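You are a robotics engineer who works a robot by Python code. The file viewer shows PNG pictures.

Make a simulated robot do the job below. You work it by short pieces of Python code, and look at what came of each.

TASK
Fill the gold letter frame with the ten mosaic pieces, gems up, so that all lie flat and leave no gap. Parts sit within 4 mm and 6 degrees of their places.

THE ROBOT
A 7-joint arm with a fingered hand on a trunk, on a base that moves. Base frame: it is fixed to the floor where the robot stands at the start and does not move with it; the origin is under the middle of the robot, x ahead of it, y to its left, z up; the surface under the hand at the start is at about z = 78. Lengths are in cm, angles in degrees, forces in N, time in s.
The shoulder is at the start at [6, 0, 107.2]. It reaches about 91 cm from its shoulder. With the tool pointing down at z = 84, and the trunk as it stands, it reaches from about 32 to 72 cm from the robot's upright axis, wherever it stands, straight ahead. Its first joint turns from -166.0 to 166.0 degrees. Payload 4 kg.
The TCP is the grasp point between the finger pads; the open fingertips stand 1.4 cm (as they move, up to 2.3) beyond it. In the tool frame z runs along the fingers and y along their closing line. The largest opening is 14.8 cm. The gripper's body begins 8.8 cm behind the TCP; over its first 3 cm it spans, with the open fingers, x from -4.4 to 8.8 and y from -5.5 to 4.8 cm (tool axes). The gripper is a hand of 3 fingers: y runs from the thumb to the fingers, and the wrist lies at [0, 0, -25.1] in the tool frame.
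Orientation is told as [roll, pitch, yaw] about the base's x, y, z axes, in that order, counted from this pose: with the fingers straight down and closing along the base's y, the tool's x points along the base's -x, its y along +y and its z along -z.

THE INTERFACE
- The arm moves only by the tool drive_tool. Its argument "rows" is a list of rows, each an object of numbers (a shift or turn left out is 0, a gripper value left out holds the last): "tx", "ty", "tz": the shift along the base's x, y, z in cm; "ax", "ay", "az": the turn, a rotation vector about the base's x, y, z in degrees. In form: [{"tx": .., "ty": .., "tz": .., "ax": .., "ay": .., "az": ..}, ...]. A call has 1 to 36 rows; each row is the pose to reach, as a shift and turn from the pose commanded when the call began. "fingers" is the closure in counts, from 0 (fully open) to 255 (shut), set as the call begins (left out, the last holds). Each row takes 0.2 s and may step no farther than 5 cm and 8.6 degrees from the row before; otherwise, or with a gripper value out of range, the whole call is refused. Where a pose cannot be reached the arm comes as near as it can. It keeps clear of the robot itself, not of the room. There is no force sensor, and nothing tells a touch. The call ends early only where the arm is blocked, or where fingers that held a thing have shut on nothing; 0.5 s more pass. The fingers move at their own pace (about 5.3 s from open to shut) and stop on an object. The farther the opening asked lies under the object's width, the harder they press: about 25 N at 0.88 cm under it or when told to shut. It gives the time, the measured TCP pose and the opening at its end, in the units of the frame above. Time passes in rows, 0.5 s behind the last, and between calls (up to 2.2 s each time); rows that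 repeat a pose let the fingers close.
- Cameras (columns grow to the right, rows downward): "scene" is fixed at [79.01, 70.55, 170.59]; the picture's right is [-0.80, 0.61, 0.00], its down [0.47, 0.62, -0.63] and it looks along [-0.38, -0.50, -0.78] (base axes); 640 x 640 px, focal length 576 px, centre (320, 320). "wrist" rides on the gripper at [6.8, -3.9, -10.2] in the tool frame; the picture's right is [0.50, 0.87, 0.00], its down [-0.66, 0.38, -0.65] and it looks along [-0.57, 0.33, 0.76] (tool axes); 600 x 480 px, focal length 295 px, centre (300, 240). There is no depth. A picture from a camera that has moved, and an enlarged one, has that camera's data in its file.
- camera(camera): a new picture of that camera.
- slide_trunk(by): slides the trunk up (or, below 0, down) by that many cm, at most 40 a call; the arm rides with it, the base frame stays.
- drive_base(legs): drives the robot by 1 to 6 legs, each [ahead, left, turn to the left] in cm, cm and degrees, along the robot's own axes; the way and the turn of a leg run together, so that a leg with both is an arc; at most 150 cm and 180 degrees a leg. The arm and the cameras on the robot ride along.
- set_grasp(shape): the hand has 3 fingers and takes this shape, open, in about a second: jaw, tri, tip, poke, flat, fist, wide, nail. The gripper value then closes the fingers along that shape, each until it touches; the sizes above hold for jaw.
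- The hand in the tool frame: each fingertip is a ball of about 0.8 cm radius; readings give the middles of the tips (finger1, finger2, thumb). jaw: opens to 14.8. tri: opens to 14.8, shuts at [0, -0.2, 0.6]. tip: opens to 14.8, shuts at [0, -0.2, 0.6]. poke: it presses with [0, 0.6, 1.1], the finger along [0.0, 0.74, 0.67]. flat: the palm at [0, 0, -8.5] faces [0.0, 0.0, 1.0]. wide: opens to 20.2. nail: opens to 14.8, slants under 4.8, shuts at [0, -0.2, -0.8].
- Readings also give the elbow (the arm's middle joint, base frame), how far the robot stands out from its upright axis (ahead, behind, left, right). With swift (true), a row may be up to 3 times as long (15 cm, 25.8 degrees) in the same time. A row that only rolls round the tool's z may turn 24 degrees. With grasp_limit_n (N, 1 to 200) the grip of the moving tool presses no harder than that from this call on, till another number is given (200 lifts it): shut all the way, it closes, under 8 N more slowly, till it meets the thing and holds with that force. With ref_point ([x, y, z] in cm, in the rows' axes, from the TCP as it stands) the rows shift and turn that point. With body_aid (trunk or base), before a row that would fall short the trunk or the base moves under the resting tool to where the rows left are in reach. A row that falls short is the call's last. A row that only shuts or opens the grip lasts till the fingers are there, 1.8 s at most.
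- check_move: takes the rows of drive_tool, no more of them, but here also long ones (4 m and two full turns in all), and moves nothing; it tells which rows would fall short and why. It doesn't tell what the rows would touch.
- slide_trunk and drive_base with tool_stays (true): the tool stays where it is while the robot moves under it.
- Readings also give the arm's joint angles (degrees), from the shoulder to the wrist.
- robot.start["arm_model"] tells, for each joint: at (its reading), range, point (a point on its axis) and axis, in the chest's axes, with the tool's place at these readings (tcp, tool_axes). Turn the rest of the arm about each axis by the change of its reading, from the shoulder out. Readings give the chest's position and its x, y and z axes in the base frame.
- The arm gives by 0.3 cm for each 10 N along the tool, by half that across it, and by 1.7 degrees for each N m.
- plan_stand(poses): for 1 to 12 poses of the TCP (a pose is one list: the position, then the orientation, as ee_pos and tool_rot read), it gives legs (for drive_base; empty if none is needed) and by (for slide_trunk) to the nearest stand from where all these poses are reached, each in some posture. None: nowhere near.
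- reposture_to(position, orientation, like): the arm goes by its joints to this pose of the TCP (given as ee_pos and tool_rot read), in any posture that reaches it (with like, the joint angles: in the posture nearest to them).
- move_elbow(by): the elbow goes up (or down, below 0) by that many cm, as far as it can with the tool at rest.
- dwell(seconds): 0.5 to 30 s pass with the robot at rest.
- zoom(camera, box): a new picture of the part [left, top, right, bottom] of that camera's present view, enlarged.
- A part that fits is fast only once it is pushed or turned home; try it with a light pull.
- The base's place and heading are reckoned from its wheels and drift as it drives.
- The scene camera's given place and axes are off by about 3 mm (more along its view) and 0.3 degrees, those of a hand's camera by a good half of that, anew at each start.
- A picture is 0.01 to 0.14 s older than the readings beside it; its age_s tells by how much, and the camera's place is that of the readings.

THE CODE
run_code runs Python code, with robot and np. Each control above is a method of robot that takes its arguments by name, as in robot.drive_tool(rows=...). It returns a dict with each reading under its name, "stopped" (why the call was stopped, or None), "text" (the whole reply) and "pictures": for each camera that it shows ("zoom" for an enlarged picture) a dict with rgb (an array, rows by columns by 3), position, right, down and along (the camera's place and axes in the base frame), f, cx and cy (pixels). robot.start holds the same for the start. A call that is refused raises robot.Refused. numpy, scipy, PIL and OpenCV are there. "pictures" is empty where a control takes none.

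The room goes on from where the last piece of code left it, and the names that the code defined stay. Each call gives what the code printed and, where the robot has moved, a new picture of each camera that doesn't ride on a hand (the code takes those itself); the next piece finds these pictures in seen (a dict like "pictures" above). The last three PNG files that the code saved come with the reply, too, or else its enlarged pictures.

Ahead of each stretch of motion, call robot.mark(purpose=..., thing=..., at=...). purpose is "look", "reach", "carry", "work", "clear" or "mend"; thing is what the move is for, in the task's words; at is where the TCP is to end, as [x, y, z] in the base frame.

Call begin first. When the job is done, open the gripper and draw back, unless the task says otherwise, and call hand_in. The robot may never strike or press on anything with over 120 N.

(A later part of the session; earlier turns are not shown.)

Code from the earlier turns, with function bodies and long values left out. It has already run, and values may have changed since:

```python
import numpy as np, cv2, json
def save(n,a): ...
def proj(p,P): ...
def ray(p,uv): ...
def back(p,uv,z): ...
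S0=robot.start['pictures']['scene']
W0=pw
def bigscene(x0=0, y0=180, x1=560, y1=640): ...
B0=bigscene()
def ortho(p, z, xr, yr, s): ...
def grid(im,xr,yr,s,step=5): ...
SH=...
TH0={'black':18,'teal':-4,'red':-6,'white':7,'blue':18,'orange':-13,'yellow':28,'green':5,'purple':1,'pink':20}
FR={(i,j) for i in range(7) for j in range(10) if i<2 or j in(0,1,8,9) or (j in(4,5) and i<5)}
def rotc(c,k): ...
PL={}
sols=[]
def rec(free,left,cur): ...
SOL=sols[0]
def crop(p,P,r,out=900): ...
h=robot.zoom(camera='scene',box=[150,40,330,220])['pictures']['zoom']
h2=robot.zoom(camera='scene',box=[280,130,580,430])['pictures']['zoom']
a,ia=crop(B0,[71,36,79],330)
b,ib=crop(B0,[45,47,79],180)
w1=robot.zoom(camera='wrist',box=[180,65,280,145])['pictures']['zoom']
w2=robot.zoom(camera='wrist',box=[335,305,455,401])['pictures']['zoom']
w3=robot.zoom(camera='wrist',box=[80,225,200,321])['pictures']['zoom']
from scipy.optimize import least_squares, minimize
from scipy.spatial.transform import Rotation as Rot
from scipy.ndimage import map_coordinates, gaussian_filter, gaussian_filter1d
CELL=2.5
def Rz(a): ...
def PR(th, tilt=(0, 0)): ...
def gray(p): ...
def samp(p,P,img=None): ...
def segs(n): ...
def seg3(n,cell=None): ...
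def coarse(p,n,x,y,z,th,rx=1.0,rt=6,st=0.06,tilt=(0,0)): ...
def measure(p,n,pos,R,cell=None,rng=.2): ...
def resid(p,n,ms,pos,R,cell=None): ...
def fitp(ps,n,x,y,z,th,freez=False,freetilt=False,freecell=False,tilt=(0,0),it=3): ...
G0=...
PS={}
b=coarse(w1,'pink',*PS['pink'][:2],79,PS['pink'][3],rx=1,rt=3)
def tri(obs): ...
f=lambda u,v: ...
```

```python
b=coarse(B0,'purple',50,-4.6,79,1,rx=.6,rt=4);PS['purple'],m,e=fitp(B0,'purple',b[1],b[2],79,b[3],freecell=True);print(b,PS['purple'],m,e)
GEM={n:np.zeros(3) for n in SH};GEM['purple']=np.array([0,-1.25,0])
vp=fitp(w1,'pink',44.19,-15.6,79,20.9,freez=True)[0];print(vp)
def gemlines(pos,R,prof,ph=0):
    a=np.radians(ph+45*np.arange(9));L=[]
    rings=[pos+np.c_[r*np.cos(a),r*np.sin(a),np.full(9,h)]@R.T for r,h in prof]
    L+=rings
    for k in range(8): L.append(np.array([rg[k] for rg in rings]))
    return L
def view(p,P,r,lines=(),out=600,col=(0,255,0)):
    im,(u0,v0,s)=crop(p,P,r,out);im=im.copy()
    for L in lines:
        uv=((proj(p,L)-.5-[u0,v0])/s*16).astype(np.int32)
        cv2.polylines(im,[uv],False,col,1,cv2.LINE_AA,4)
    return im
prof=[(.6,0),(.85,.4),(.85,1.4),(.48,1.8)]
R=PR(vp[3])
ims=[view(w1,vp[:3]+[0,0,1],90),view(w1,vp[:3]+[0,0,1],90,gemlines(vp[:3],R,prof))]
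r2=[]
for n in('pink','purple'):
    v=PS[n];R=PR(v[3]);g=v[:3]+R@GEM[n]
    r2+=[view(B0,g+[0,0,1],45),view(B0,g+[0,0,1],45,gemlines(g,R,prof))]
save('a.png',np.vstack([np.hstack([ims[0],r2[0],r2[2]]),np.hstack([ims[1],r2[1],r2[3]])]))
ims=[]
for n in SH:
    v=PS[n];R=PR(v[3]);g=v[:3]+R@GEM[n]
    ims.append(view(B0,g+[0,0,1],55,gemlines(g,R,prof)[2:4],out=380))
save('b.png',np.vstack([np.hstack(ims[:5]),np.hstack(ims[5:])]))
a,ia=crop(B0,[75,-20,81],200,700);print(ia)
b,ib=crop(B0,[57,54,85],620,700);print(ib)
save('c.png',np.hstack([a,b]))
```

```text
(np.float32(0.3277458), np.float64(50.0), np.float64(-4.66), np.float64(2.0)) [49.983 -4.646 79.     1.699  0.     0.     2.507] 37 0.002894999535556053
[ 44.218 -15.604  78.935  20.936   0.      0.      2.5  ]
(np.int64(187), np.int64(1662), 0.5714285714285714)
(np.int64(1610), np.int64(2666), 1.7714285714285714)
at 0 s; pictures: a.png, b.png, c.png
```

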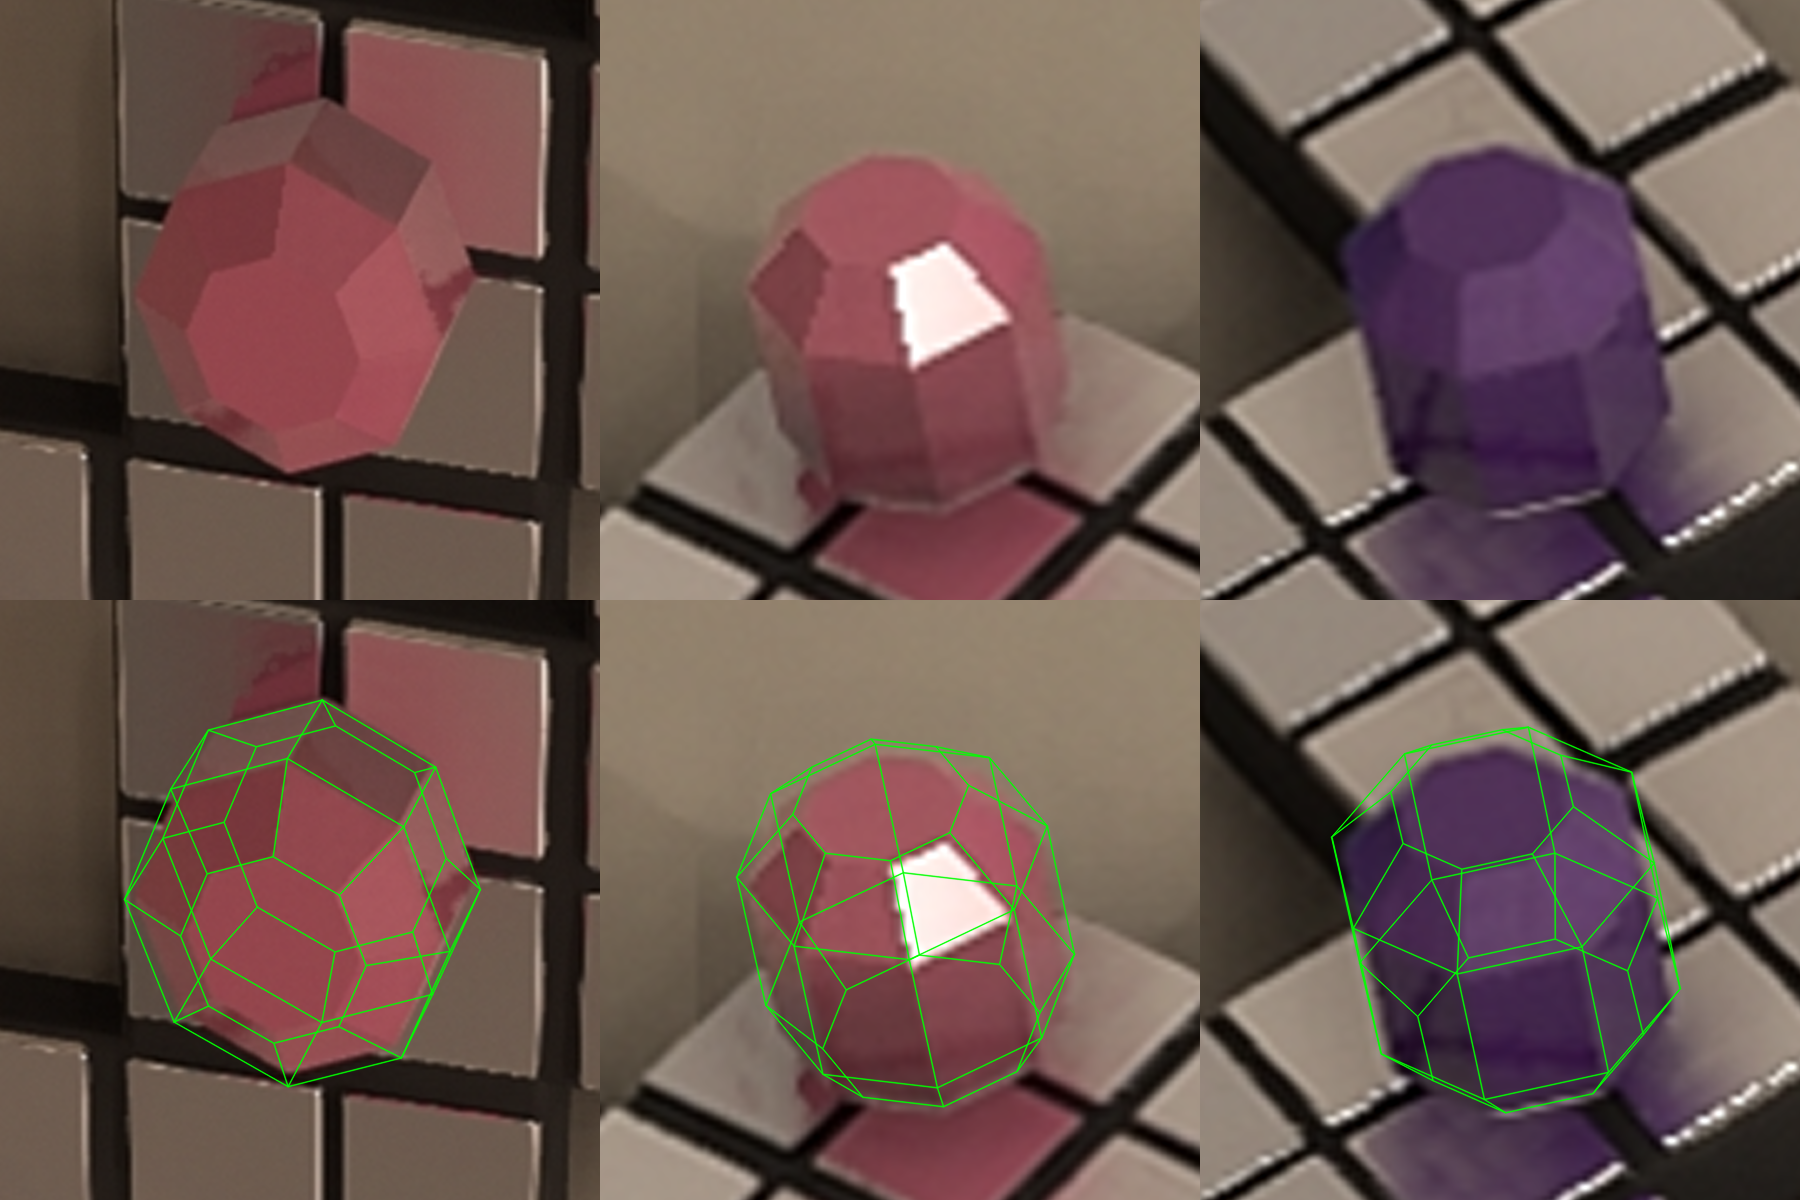

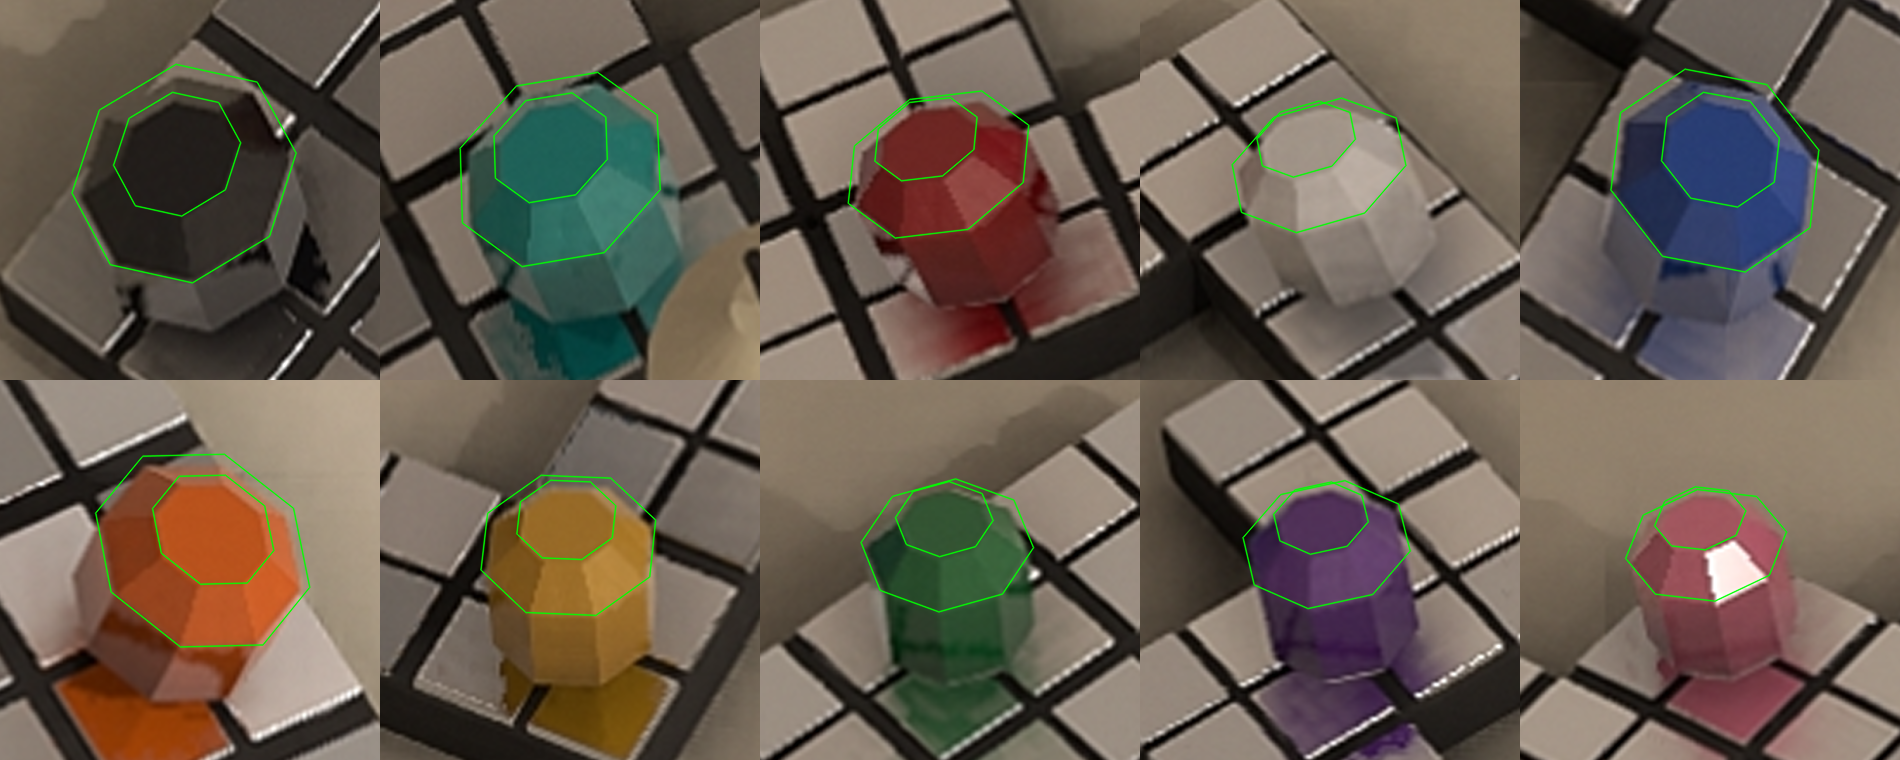

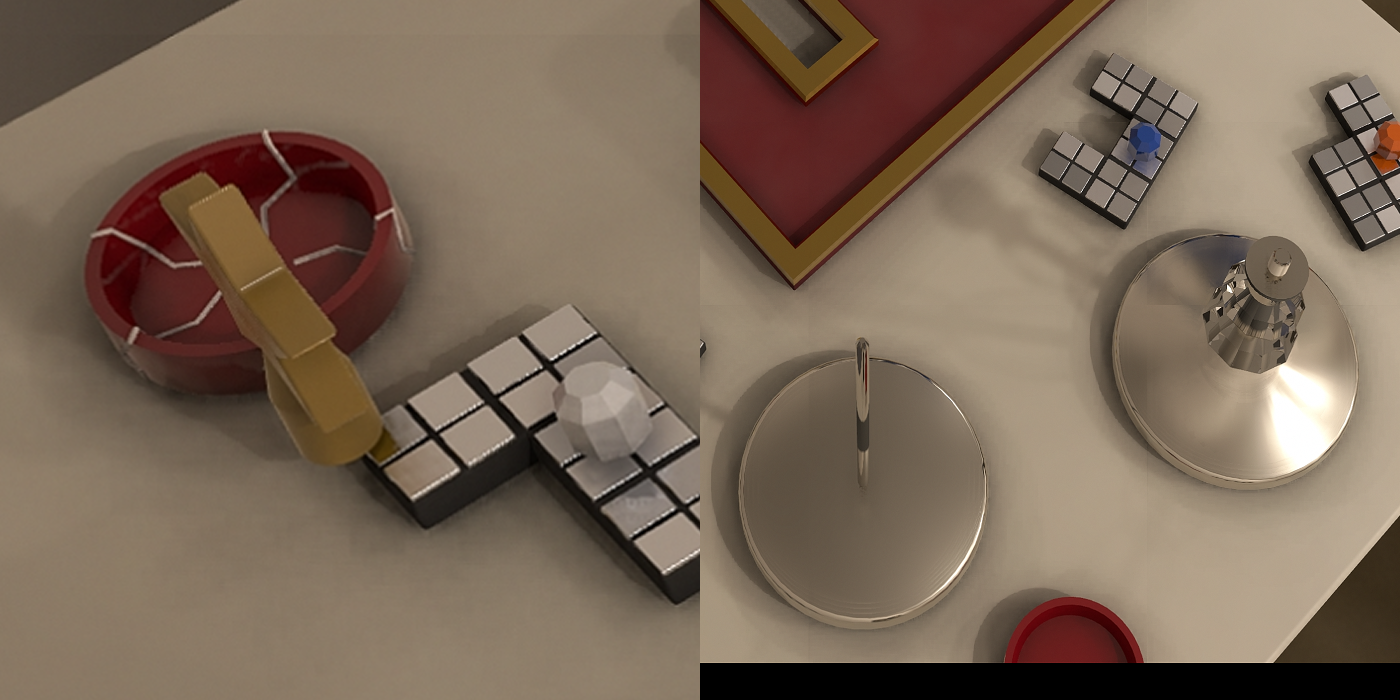

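```python
POLY=np.array([(0,0),(7,0),(7,2),(2,2),(2,4),(5,4),(5,6),(2,6),(2,8),(7,8),(7,10),(0,10)],float)*CELL-[8.75,12.5]
# frame origin: middle of the bounding box
def fedges(step=.5,m=.5):
    P=[];N=[];E=[]
    for k in range(12):
        a,b=POLY[k],POLY[(k+1)%12];L=np.linalg.norm(b-a);t=(b-a)/L;n=np.array([t[1],-t[0]])
        for s in np.arange(m,L-m+1e-6,step): P.append(a+s*t);N.append(n);E.append((k,s,L))
    return np.c_[P,np.zeros(len(P))],np.c_[N,np.zeros(len(P))],np.array(E)
def offpoly(o,h=0):
    out=[]
    for k in range(13):
        a,b,c=POLY[(k-1)%12],POLY[k%12],POLY[(k+1)%12]
        t1=(b-a)/np.linalg.norm(b-a);t2=(c-b)/np.linalg.norm(c-b)
        out.append(np.r_[b+o*(np.array([t1[1],-t1[0]])+np.array([t2[1],-t2[0]])),h])
    return np.array(out)
# rough pose from the outer top corners in the top view (z=79.3)
cs=np.array([(101,182),(816,115),(906,1098),(192,1162)],float);cw=np.c_[68-cs[:,1]/36,46-cs[:,0]/36]
print(cw,cw.mean(0),np.linalg.norm(cw-np.roll(cw,1,0),axis=1),np.degrees(np.arctan2(*(cw[1]-cw[2])[::-1])))
F=np.array([*cw.mean(0),79.3,5.23])
# averaged cross profiles of the long walls
rows=[]
for k in(0,9,11,10,2,8):
    a,b=POLY[k],POLY[(k+1)%12];L=np.linalg.norm(b-a);t=np.r_[(b-a)/L,0];n=np.array([t[1],-t[0],0])
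    ds=np.arange(-1,2.5,.0025);ss=np.linspace(1.5,L-1.5,100)
    P=F[:3]+(np.r_[a,0]+ss[:,None,None]*t+ds[None,:,None]*n)@PR(F[3]).T
    uv=proj(B0,P).astype(np.float32);im=cv2.remap(B0['rgb'],uv[...,0]-.5,uv[...,1]-.5,cv2.INTER_LINEAR)
    for d in np.arange(-1,2.5,.1): cv2.line(im,(int(round((d+1)*400)),0),(int(round((d+1)*400)),12 if abs(d*2-round(d*2))<1e-3 else 5),(0,255,0),1)
    cv2.putText(im,str(k),(5,50),0,.7,(255,255,255),1);rows.append(im)
save('a.png',np.vstack(rows))
def target(n,F):
    k,(i,j),_=SOL[n]
    return np.r_[(F[:3]+PR(F[3])@np.array([(i+.5)*CELL-8.75,(j+.5)*CELL-12.5,0]))[:2],F[3]+90*k]
KAP={'yellow':235,'purple':127,'pink':135,'white':220,'red':200,'green':140,'black':163,'blue':240,'orange':255,'teal':210}
wrap=lambda a:(a+180)%360-180
poses={}
for n in KAP:
    v=PS[n];t=target(n,F);g=v[:3]+PR(v[3])@GEM[n];tg=np.r_[t[:2],0]+PR(t[2])@GEM[n];d=wrap(t[2]-v[3])
    poses[n]=([g[0],g[1],80.5,0,0,KAP[n]-210],[tg[0],tg[1],81,0,0,wrap(KAP[n]-210+d)])
    print(n,g[:2],tg[:2],round(d,1))
pl=[poses[n][0] for n in('white','black','teal','red','green','orange','yellow')]+[poses['yellow'][1]]+[[*poses[n][0][:2],92,*poses[n][0][3:]] for n in('white','red','black')]
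print(robot.plan_stand(poses=[[float(x) for x in q] for q in pl])['text'])
print('baubles',tri([(S0,(171,394)),(W0,(326,314))])[0],tri([(S0,(149,371)),(W0,(285,298))])[0],tri([(S0,(185,347)),(W0,(306,271))])[0])
print('chest front',back(S0,[335,262],85),'base front',back(S0,[330,310],25))
```

```text
[[62.944 43.194]
 [64.806 23.333]
 [37.5   20.833]
 [35.722 40.667]] [50.243 32.007] [27.339 19.948 27.42  19.913] 5.231214233010877
yellow [45.337 14.677] [42.213 23.741] -112.1
purple [48.734 -4.683] [40.513 28.606] 3.5
pink [ 44.873 -15.831] [41.302 33.699] 74.1
white [ 71.621 -16.826] [40.846 38.678] -92.1
red [73.343 -4.551] [61.902 28.053] -78.5
green [42.222  4.296] [58.729 35.294] -90.3
black [71.588 35.118] [53.294 39.818] 77.2
blue [45.628 48.244] [58.273 40.273] -13.6
orange [36.006 55.466] [51.488 32.121] -161.4
teal [72.69  23.795] [48.542 36.872] 9.6
legs: None
by: None
baubles [67.176 11.492 81.992] [67.98   3.792 80.918] [60.016  3.248 81.325]
chest front [25.499  5.429 85.   ] base front [  2.937 -23.902  25.   ]
at 0 s; pictures: scene, a.png
```

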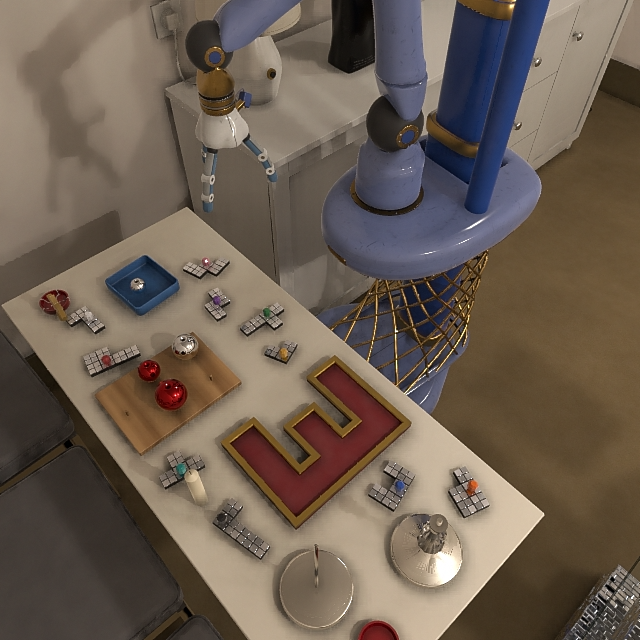

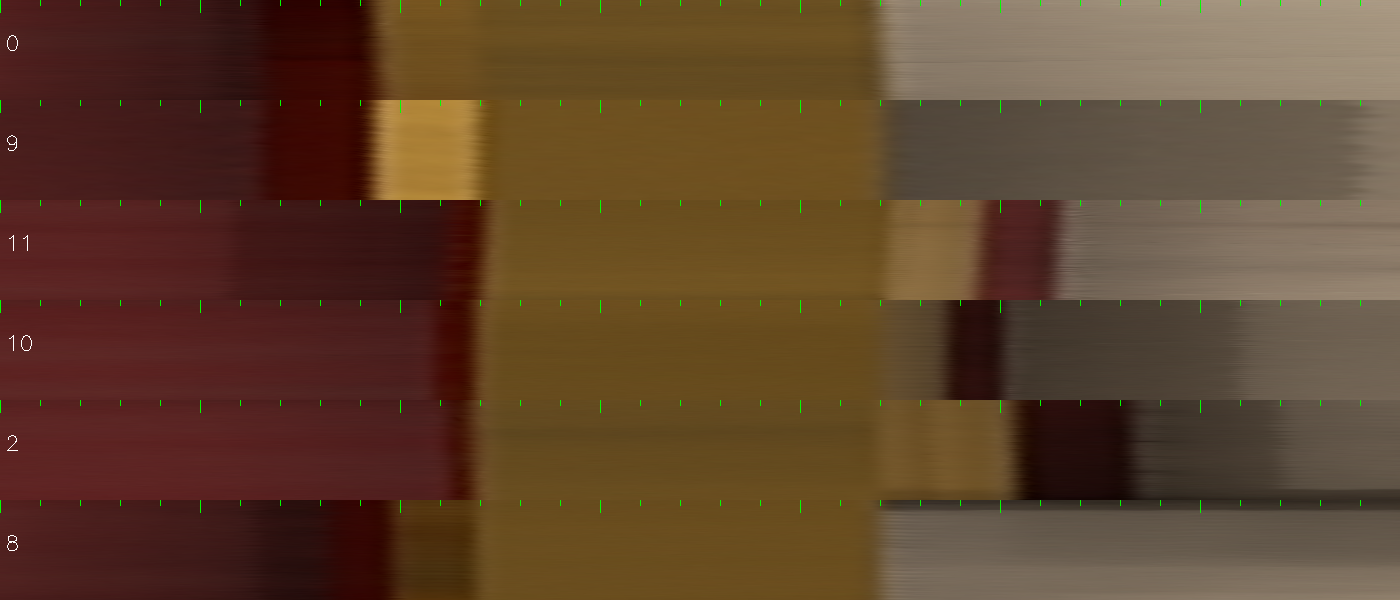

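```python
def ps(L): return robot.plan_stand(poses=[[float(x) for x in q] for q in L])['text'].replace('\n',' ')
for n in KAP: print(n,ps([poses[n][0]]),'|',ps(list(poses[n])))
print('far',ps([poses[n][k] for n in('white','black','teal','red') for k in(0,1)]))
print('far+green',ps([poses[n][k] for n in('white','black','teal','red','green') for k in(0,1)]))
print('all grasps',ps([poses[n][0] for n in KAP]))
AM=robot.start['arm_model']
def fk(q):
    R=np.eye(3);t=np.zeros(3);pts=[]
    for k in range(7):
        a=np.array(AM['axis'][k]);p=np.array(AM['point'][k]);r=Rot.from_rotvec(a/np.linalg.norm(a)*np.radians(q[k]-AM['at'][k])).as_matrix()
        pts.append(R@p+t)
        t=R@(p-r@p)+t;R=R@r
    return R@np.array(AM['tcp'])+t,R@np.array(AM['tool_axes']).T,pts
for q4 in(2,10,20,30,45,60,90,120,135,147):
    q=list(AM['at']);q[3]=q4;_,_,pts=fk(q);print(q4,np.linalg.norm(pts[5]-pts[1]))
```

```text
yellow legs: [] by: 0.0 | legs: [] by: 0.0
purple legs: [] by: 0.0 | legs: [] by: 0.0
pink legs: [] by: 0.0 | legs: [] by: 0.0
white legs: [[15.0, 0.0, 0.0]] by: 0.0 | legs: [[15.0, 0.0, 0.0]] by: 0.0
red legs: [[15.0, 0.0, 0.0]] by: 0.0 | legs: [[15.0, 0.0, 0.0]] by: 0.0
green legs: [] by: 0.0 | legs: [[7.5, 7.5, 0.0]] by: 0.0
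black legs: [[22.5, 7.5, 0.0]] by: 0.0 | legs: [[22.5, 7.5, 0.0]] by: 0.0
blue legs: [[7.5, 7.5, 0.0]] by: 0.0 | legs: [[15.0, 7.5, 0.0]] by: 0.0
orange legs: [[7.5, 7.5, 0.0]] by: 0.0 | legs: [[7.5, 7.5, 0.0]] by: 0.0
teal legs: [[15.0, 15.0, 0.0]] by: 0.0 | legs: [[15.0, 15.0, 0.0]] by: 0.0
far legs: [[22.5, 7.5, 0.0]] by: 0.0
far+green legs: [[22.5, 7.5, 0.0]] by: -30.0
all grasps legs: [[30.0, 22.5, 0.0]] by: -30.0
2 66.11201516594745
10 66.38002497168821
20 66.26043583652041
30 65.63676421902453
45 63.76753986638638
60 60.80774021651022
90 51.83714891836684
120 39.33791235007815
135 32.02474868092936
147 25.77621174238676
at 0 s; pictures: scene
```

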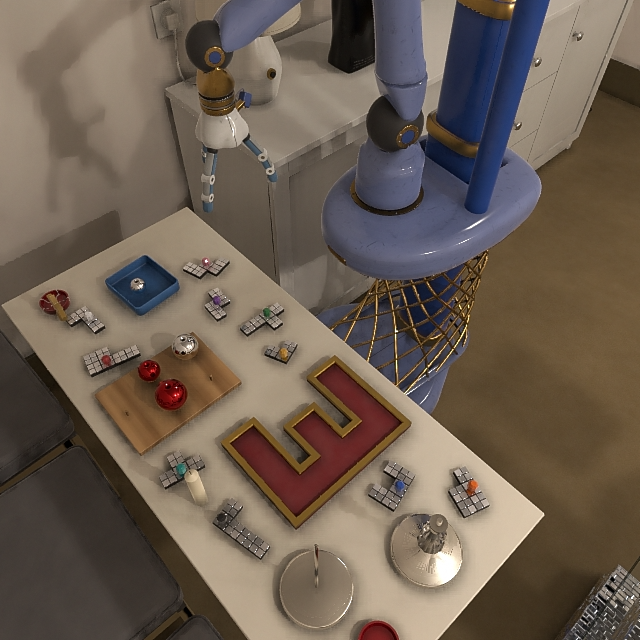

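```python
e0=np.array(robot.start['ee_pos']);sh=np.array([8.5,10,0])
for n in KAP:
    g,t=poses[n];rows=[]
    for P,z in((g,91),(g,80.5),(g,91),(t,91),(t,81)):
        d=np.array([P[0],P[1],z])-sh-e0
        rows.append(dict(tx=float(d[0]),ty=float(d[1]),tz=float(d[2]),az=float(P[5])))
    print(n,robot.check_move(rows=rows)['text'])
```

```text
yellow every row is in reach
fingertips at the last pose, as now bent (base frame): [[37.5, 21.1, 80.3], [38.2, 7.0, 80.3], [25.5, 13.4, 80.3]]
purple every row is in reach
fingertips at the last pose, as now bent (base frame): [[34.8, 26.5, 80.3], [37.4, 12.5, 80.3], [24.0, 17.2, 80.3]]
pink every row is in reach
fingertips at the last pose, as now bent (base frame): [[25.8, 28.0, 80.3], [40.0, 27.8, 80.3], [32.7, 15.6, 80.3]]
white every row is in reach
fingertips at the last pose, as now bent (base frame): [[35.5, 36.4, 80.3], [37.4, 22.3, 80.3], [24.3, 27.7, 80.3]]
red every row is in reach
fingertips at the last pose, as now bent (base frame): [[57.3, 25.4, 80.3], [57.7, 11.2, 80.3], [45.2, 17.9, 80.3]]
green every row is in reach
fingertips at the last pose, as now bent (base frame): [[58.3, 23.9, 80.3], [45.0, 19.1, 80.3], [47.5, 33.1, 80.3]]
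black every row is in reach
fingertips at the last pose, as now bent (base frame): [[36.6, 29.9, 80.3], [48.9, 37.0, 80.3], [48.9, 22.8, 80.3]]
blue every row is in reach
fingertips at the last pose, as now bent (base frame): [[41.8, 32.3, 80.3], [55.5, 36.3, 80.3], [52.1, 22.5, 80.3]]
orange every row is in reach
fingertips at the last pose, as now bent (base frame): [[49.8, 26.8, 80.3], [43.5, 14.0, 80.3], [35.7, 25.9, 80.3]]
teal every row is in reach
fingertips at the last pose, as now bent (base frame): [[32.4, 29.8, 80.3], [46.4, 32.2, 80.3], [41.4, 18.9, 80.3]]
at 0 s; pictures: scene
```

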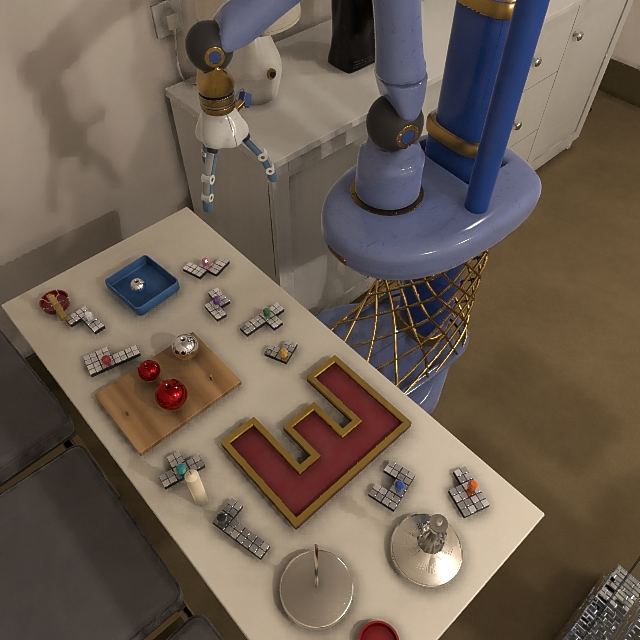

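```python
for z in(80,83,86): print(z,back(S0,[388,192],z))
xr=(-35,50);yr=(-40,60)
save('a.png',np.hstack([grid(ortho(S0,82,xr,yr,8),xr,yr,8,10),grid(ortho(S0,25,xr,yr,8),xr,yr,8,10)]))
q=robot.zoom(camera='wrist',box=[200,0,600,320])['pictures']['zoom']
save('b.png',q['rgb'])
for z in(0,10,20): print(z,back(W0,[420,15],z),back(W0,[462,10],z))
```

```text
80 [-2.848 -9.349 80.   ]
83 [-0.137 -6.703 83.   ]
86 [ 2.574 -4.057 86.   ]
0 [19.119 20.974 -0.   ] [11.917 31.069  0.   ]
10 [20.207 17.857 10.   ] [13.644 27.056 10.   ]
20 [21.294 14.74  20.   ] [15.371 23.042 20.   ]
at 0 s; pictures: a.png, b.png
```

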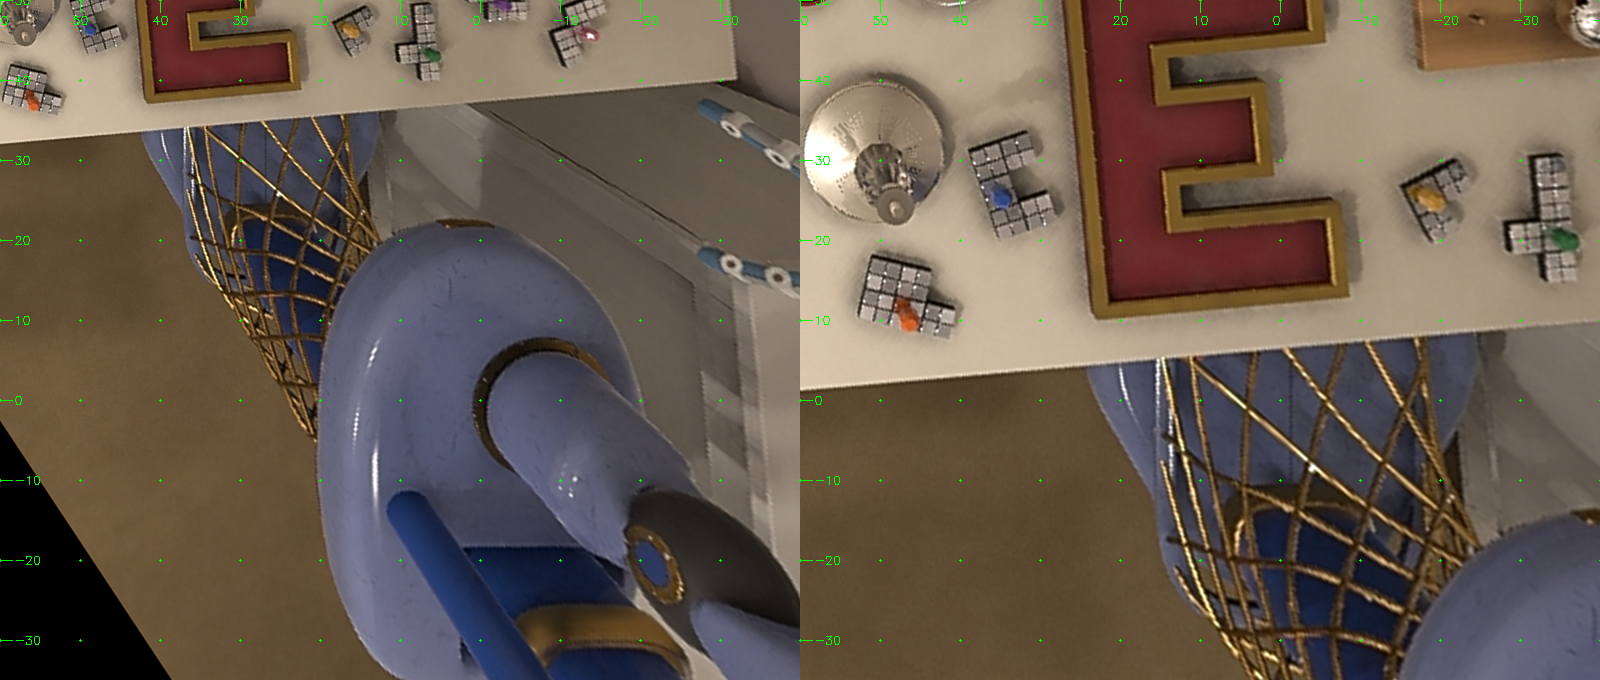

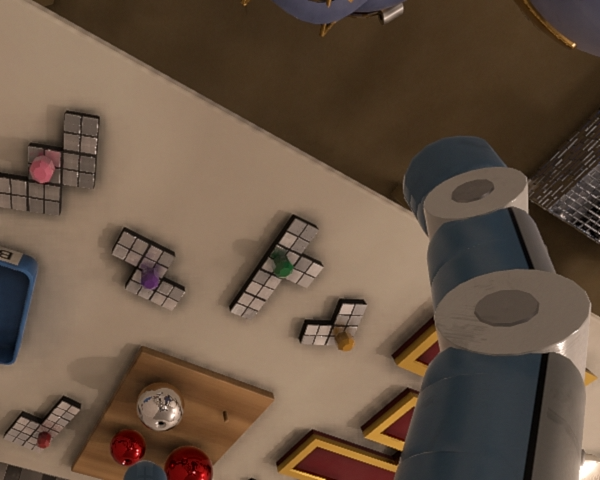

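```python
robot.mark(purpose='reach',thing='mosaic piece with the yellow gem',at=[46.25,-0.26,102.6])
r=robot.drive_base(legs=[[8.0,10.0,0.0]]);print(r['text']);LAST=r
W1=robot.camera(camera='wrist')['pictures']['wrist'];save('a.png',W1['rgb'])
```

```text
t: 1.5
ee_pos: [46.37, -0.03, 102.48]
tool_rot: [0.0, 0.0, 0.0]
width: 14.79
shape: jaw
fingertips: [[7.17, 4.15, 0.63], [-7.07, 4.13, 0.65], [0.01, -8.2, 0.64]]
joint angles: [13.9, 0.7, -3.6, 119.6, 0.0, 59.7, -107.5]
elbow: [18.03, 8.91, 141.01]
trunk travel left (down, up): [-50.7, 8.3]
robot x, y, heading: [8.15, 10.21, 0.0]
stands out: [46.6, 34.9, 33.9, 32.1]
chest position: [8.19, 10.27, 107.17]
chest axes: [[1.0, -0.001, -0.0004], [0.001, 1.0, -0.0005], [0.0004, 0.0005, 1.0]]
at 1 s; pictures: scene, a.png
```

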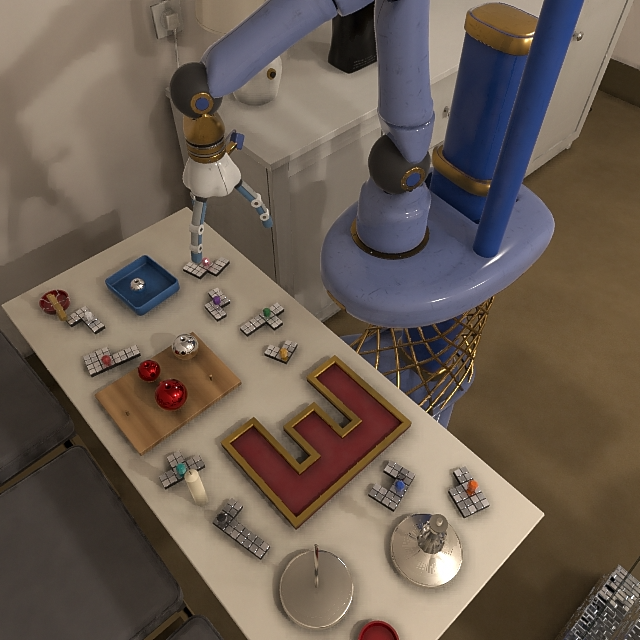

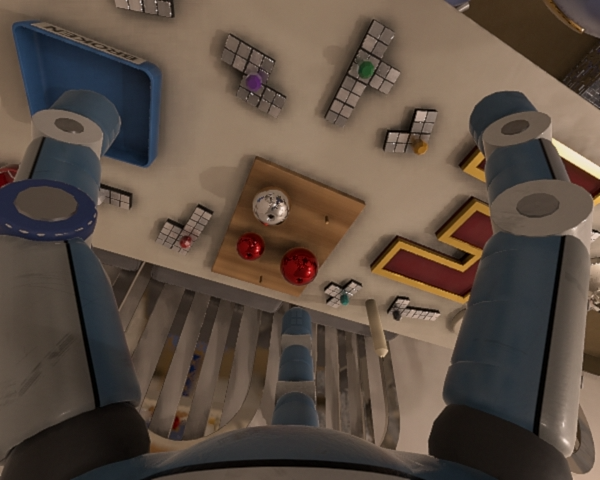

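```python
def corners(n,pos,R,m=0):
    L=[]
    for i,j in SH[n]:
        for a in(-1,1):
            for b in(-1,1): L.append([i*CELL+a*(1.25+m),j*CELL+b*(1.25+m),0])
    return pos+np.array(L)@R.T
def zoomon(cam,base,P,minw=None):
    uv=proj(base,P);H,Wd=base['rgb'].shape[:2]
    lo=np.maximum(uv.min(0),0);hi=np.minimum(uv.max(0),[Wd,H]);c=(lo+hi)/2
    w=max(hi[0]-lo[0],(hi[1]-lo[1])*Wd/H,minw or Wd/6);w=min(int(np.ceil(w/5)*5),Wd);h=w*H//Wd
    l=int(np.clip(c[0]-w/2,0,Wd-w));t=int(np.clip(c[1]-h/2,0,H-h))
    return robot.zoom(camera=cam,box=[l,t,l+w,t+h])['pictures']['zoom']
PW={};ims=[]
for n in('purple','green','yellow','red','teal','black'):
    v=PS[n];q=zoomon('wrist',W1,corners(n,v[:3],PR(v[3]),1))
    b=coarse(q,n,v[0],v[1],78.9,v[3],rx=1.0,rt=1)
    w,m,e=fitp(q,n,b[1],b[2],78.9,b[3]);PW[n]=w
    w2_,m,e=fitp(q,n,*w[:4],freez=True,freetilt=True)
    print(n,round(b[0],2),w[:4],(w-v)[:4],'|',w2_,m,round(e,4))
for n in SH:
    v=PS[n];print(n,fitp(B0,n,*v[:4],freez=True)[0][:4])
q=robot.zoom(camera='wrist',box=[380,280,530,400])['pictures']['zoom'];save('a.png',q['rgb'])
```

```text
purple 0.34 [49.583 -4.229 78.9    1.535] [-0.4    0.417 -0.1   -0.164] | [49.571 -4.228 78.949  1.585  0.349 -0.13   2.5  ] 39 0.0028
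green 0.35 [41.819  4.755 78.9    5.241] [-0.403  0.458 -0.1   -0.246] | [41.809  4.723 79.005  5.268  0.312  0.048  2.5  ] 51 0.003
yellow 0.32 [44.969 15.144 78.9   27.141] [-0.368  0.466 -0.1   -0.217] | [44.949 15.088 79.019 27.292  0.414  0.231  2.5  ] 26 0.0023
red 0.33 [73.038 -4.216 78.9   -6.401] [-0.305  0.335 -0.1   -0.144] | [72.956 -4.212 78.986 -6.391  0.041 -0.015  2.5  ] 64 0.0026
teal 0.32 [72.428 24.151 78.9   -4.457] [-0.262  0.356 -0.1   -0.09 ] | [72.361 24.096 78.968 -4.425 -0.044  0.083  2.5  ] 38 0.0044
black 0.31 [71.367 35.485 78.9   17.993] [-0.221  0.368 -0.1   -0.034] | [71.318 35.427 78.96  17.833 -0.184 -0.174  2.5  ] 47 0.0041
black [71.573 35.044 78.811 18.027]
teal [72.676 23.696 78.807 -4.367]
red [73.339 -4.603 78.937 -6.256]
white [ 71.631 -16.708  79.125   7.347]
blue [45.547 48.19  78.777 18.87 ]
orange [ 35.85   55.411  78.667 -13.376]
yellow [45.233 14.504 78.717 27.358]
green [42.155  4.176 78.834  5.487]
purple [50.067 -4.428 79.265  1.699]
pink [ 44.867 -15.846  78.984  21.089]
at 1 s; pictures: a.png
```

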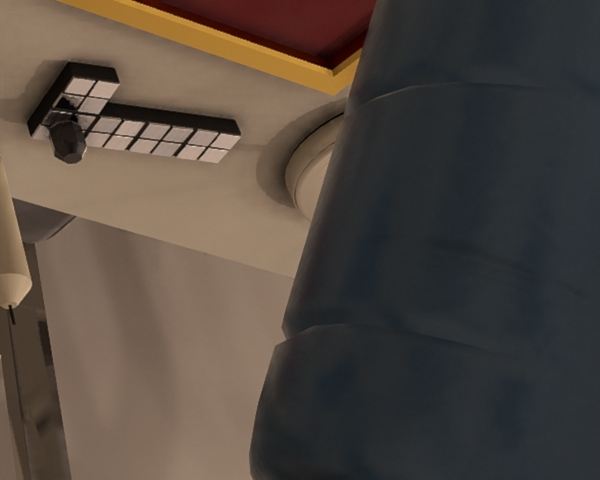

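```python
CMD=np.array([*LAST['ee_pos'],0.0])   # commanded x,y,z,yaw
TILT=np.zeros(2)
LOG=[]
def prof_(t,T,ramp=4.0):
    ramp=min(ramp,T/2);tt=np.linspace(0,T,400)
    v=np.sin(np.pi/2*np.clip(np.minimum(tt,T-tt)/ramp,0,1))**2
    s=np.r_[0,np.cumsum((v[1:]+v[:-1])/2)];return np.interp(t,tt,s/s[-1])
def dur(d,vmax,ramp=4.0,tmin=2.0):
    T=abs(d)/vmax+ramp
    if T<2*ramp: T=2*np.sqrt(abs(d)/vmax*ramp)
    return max(T,tmin)
def path(a,b,zc=None,z_go=None,z_arr=None,minrows=0,vz=3.0):
    """lift to zc, travel, sink; travel begins once above z_go and ends before sinking under z_arr"""
    a=np.array(a,float);b=np.array(b,float)
    if zc is None: zc=max(a[2],b[2])
    Th=max(dur(np.linalg.norm((b-a)[:2]),3.8),dur(b[3]-a[3],8.0),minrows)
    up=zc-a[2];dn=zc-b[2];Tu=dur(up,vz);Td=dur(dn,vz)
    tt=np.linspace(0,40,801)
    t0=0 if z_go is None or z_go<=a[2] else tt[np.argmax(a[2]+up*prof_(tt,Tu)>=z_go-1e-6)]
    ta=Td if z_arr is None or z_arr<=b[2] else tt[np.argmax(zc-dn*prof_(tt,Td)<=z_arr+1e-6)]
    if up<1e-6 and z_arr is None: Td=max(Td,Th);ta=Td
    t1=max(t0+Th-ta,Tu if up>1e-6 else 0);T=max(t0+Th,t1+Td if dn>1e-6 else Tu)
    N=int(np.ceil(T));t=np.arange(1,N+1)*T/N
    P=a+np.outer(prof_(t-t0,Th),b-a);P[:,2]=a[2]+up*prof_(t,Tu)-dn*prof_(t-t1,Td)
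    return P
def line(a,b,N,lead=1.0):
    """straight stroke; the sideways part is done within the first share 'lead' of it"""
    a=np.array(a,float);b=np.array(b,float);t=np.arange(1,N+1.)
    P=a+np.outer(prof_(t,N*lead,99),b-a);P[:,2]=a[2]+(b[2]-a[2])*prof_(t,N,99);return P
def go(P,tilt=None,**kw):
    global CMD,LAST,TILT
    assert len(P)<=36,len(P)
    tilt=TILT if tilt is None else np.array(tilt,float)
    Rc=lambda yaw,tl:Rot.from_rotvec(np.radians([0,0,yaw]))*Rot.from_rotvec(np.radians([tl[0],tl[1],0]))
    R0=Rc(CMD[3],TILT);rows=[]
    for i,q in enumerate(P):
        s=min(1,(i+1)/max(1,len(P)/2));rv=np.degrees((Rc(q[3],TILT+(tilt-TILT)*s)*R0.inv()).as_rotvec());d=q[:3]-CMD[:3]
        rows.append({k:round(float(x),4) for k,x in zip(('tx','ty','tz','ax','ay','az'),[*d,*rv])})
    r=robot.drive_tool(rows=rows,**kw);CMD=np.array(P[-1]);TILT=tilt;LAST=r;LOG.append((CMD.copy(),r['ee_pos'],r['tool_rot']))
    print('t',r['t'],'rows',len(P),'cmd',CMD,'ee',r['ee_pos'],r['tool_rot'],'w',r['width'],'tips',r['fingertips'],'stopped',r['stopped'])
    if r['stopped']: print(r['text']);raise RuntimeError('stopped')
    return r
g=PW['yellow'];H=[44.95,15.1,84.0,KAP['yellow']-210]
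# thumb (yaw-90) on a flat of the gem: yaw = theta+22.5+45k
H[3]=g[3]+22.5-0
print(H)
robot.mark(purpose='reach',thing='mosaic piece with the yellow gem',at=[44.95,15.1,80.6])
r=go(path(CMD,H,minrows=19),fingers=200);print(r['text'],r['pictures'].keys())
Wp=robot.camera(camera='wrist')['pictures']['wrist'];save('a.png',Wp['rgb'])
```

```text
[44.95, 15.1, 84.0, np.float64(49.64077151269225)]
t 5.4 rows 19 cmd [44.95  15.1   84.    49.641] ee [44.86, 15.17, 83.99] [0.0, 0.2, 49.4] w 3.17 tips [[2.1, 1.19, 0.61], [-2.12, 1.14, 0.63], [0.01, -2.43, 0.56]] stopped None
t: 5.4
ee_pos: [44.86, 15.17, 83.99]
tool_rot: [0.0, 0.2, 49.4]
width: 3.17
shape: jaw
fingertips: [[2.1, 1.19, 0.61], [-2.12, 1.14, 0.63], [0.01, -2.43, 0.56]]
joint angles: [-1.2, 20.8, 8.8, 136.3, -8.3, 23.4, -122.4]
elbow: [29.31, 11.02, 137.54]
joints allow a turn about the tool's z of: [360.0, -100.0]
trunk travel left (down, up): [-50.7, 8.3]
robot x, y, heading: [8.11, 10.16, 0.0]
stands out: [42.6, 34.9, 33.8, 32.1]
chest position: [8.06, 10.18, 107.18]
chest axes: [[1.0, -0.001, -0.0002], [0.001, 1.0, -0.0001], [0.0002, 0.0001, 1.0]] dict_keys([])
at 5 s; pictures: scene, a.png
```

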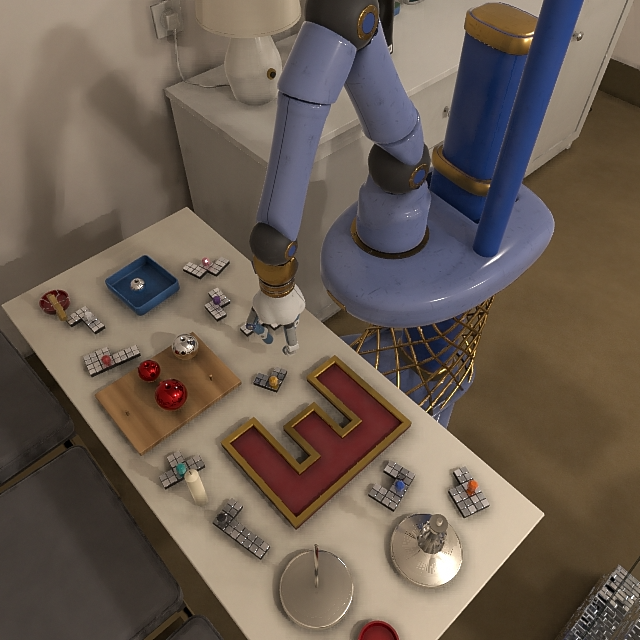

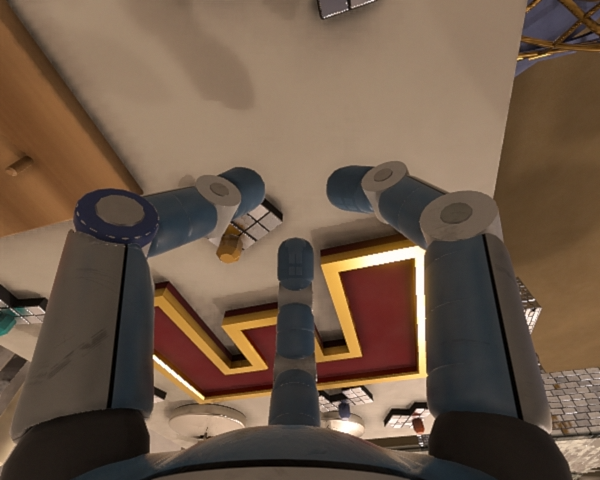

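```python
print(path([46.37,-0.03,102.48,0],H,minrows=19)[[0,5,10,14,16,17,18]])
B1=bigscene()
xr=(25,90);yr=(-45,75)
save('a.png',grid(ortho(B1,79,xr,yr,14),xr,yr,14))
for n in SH:
    v=PS[n];b=coarse(B1,n,v[0],v[1],79,v[3],rx=.3,rt=1);print(n,np.round(b,2),v[:4])
```

```text
[[ 46.365   0.02  102.419   0.165]
 [ 45.991   4.005  97.552  13.238]
 [ 45.518   9.048  91.392  29.784]
 [ 45.139  13.083  86.464  43.022]
 [ 44.984  14.733  84.448  48.438]
 [ 44.955  15.05   84.061  49.476]
 [ 44.95   15.1    84.     49.641]]
black [ 0.33 71.59 35.12 18.03] [71.588 35.118 79.    18.027]
teal [ 0.31 72.69 23.8  -4.37] [72.69  23.795 79.    -4.367]
red [ 0.34 73.34 -4.55 -6.26] [73.343 -4.551 79.    -6.256]
white [  0.3   71.62 -16.83   7.35] [ 71.621 -16.826  79.      7.347]
blue [ 0.34 45.63 48.24 18.87] [45.628 48.244 79.    18.87 ]
orange [  0.34  36.01  55.47 -13.38] [ 36.006  55.466  79.    -13.376]
yellow [ 0.01 45.58 14.74 27.36] [45.337 14.677 79.    27.358]
green [ 0.04 42.22  4.36  4.49] [42.222  4.296 79.     5.487]
purple [ 0.32 49.98 -4.65  1.7 ] [49.983 -4.646 79.     1.699]
pink [  0.35  44.87 -15.83  21.09] [ 44.873 -15.831  79.     21.09 ]
at 5 s; pictures: a.png
```

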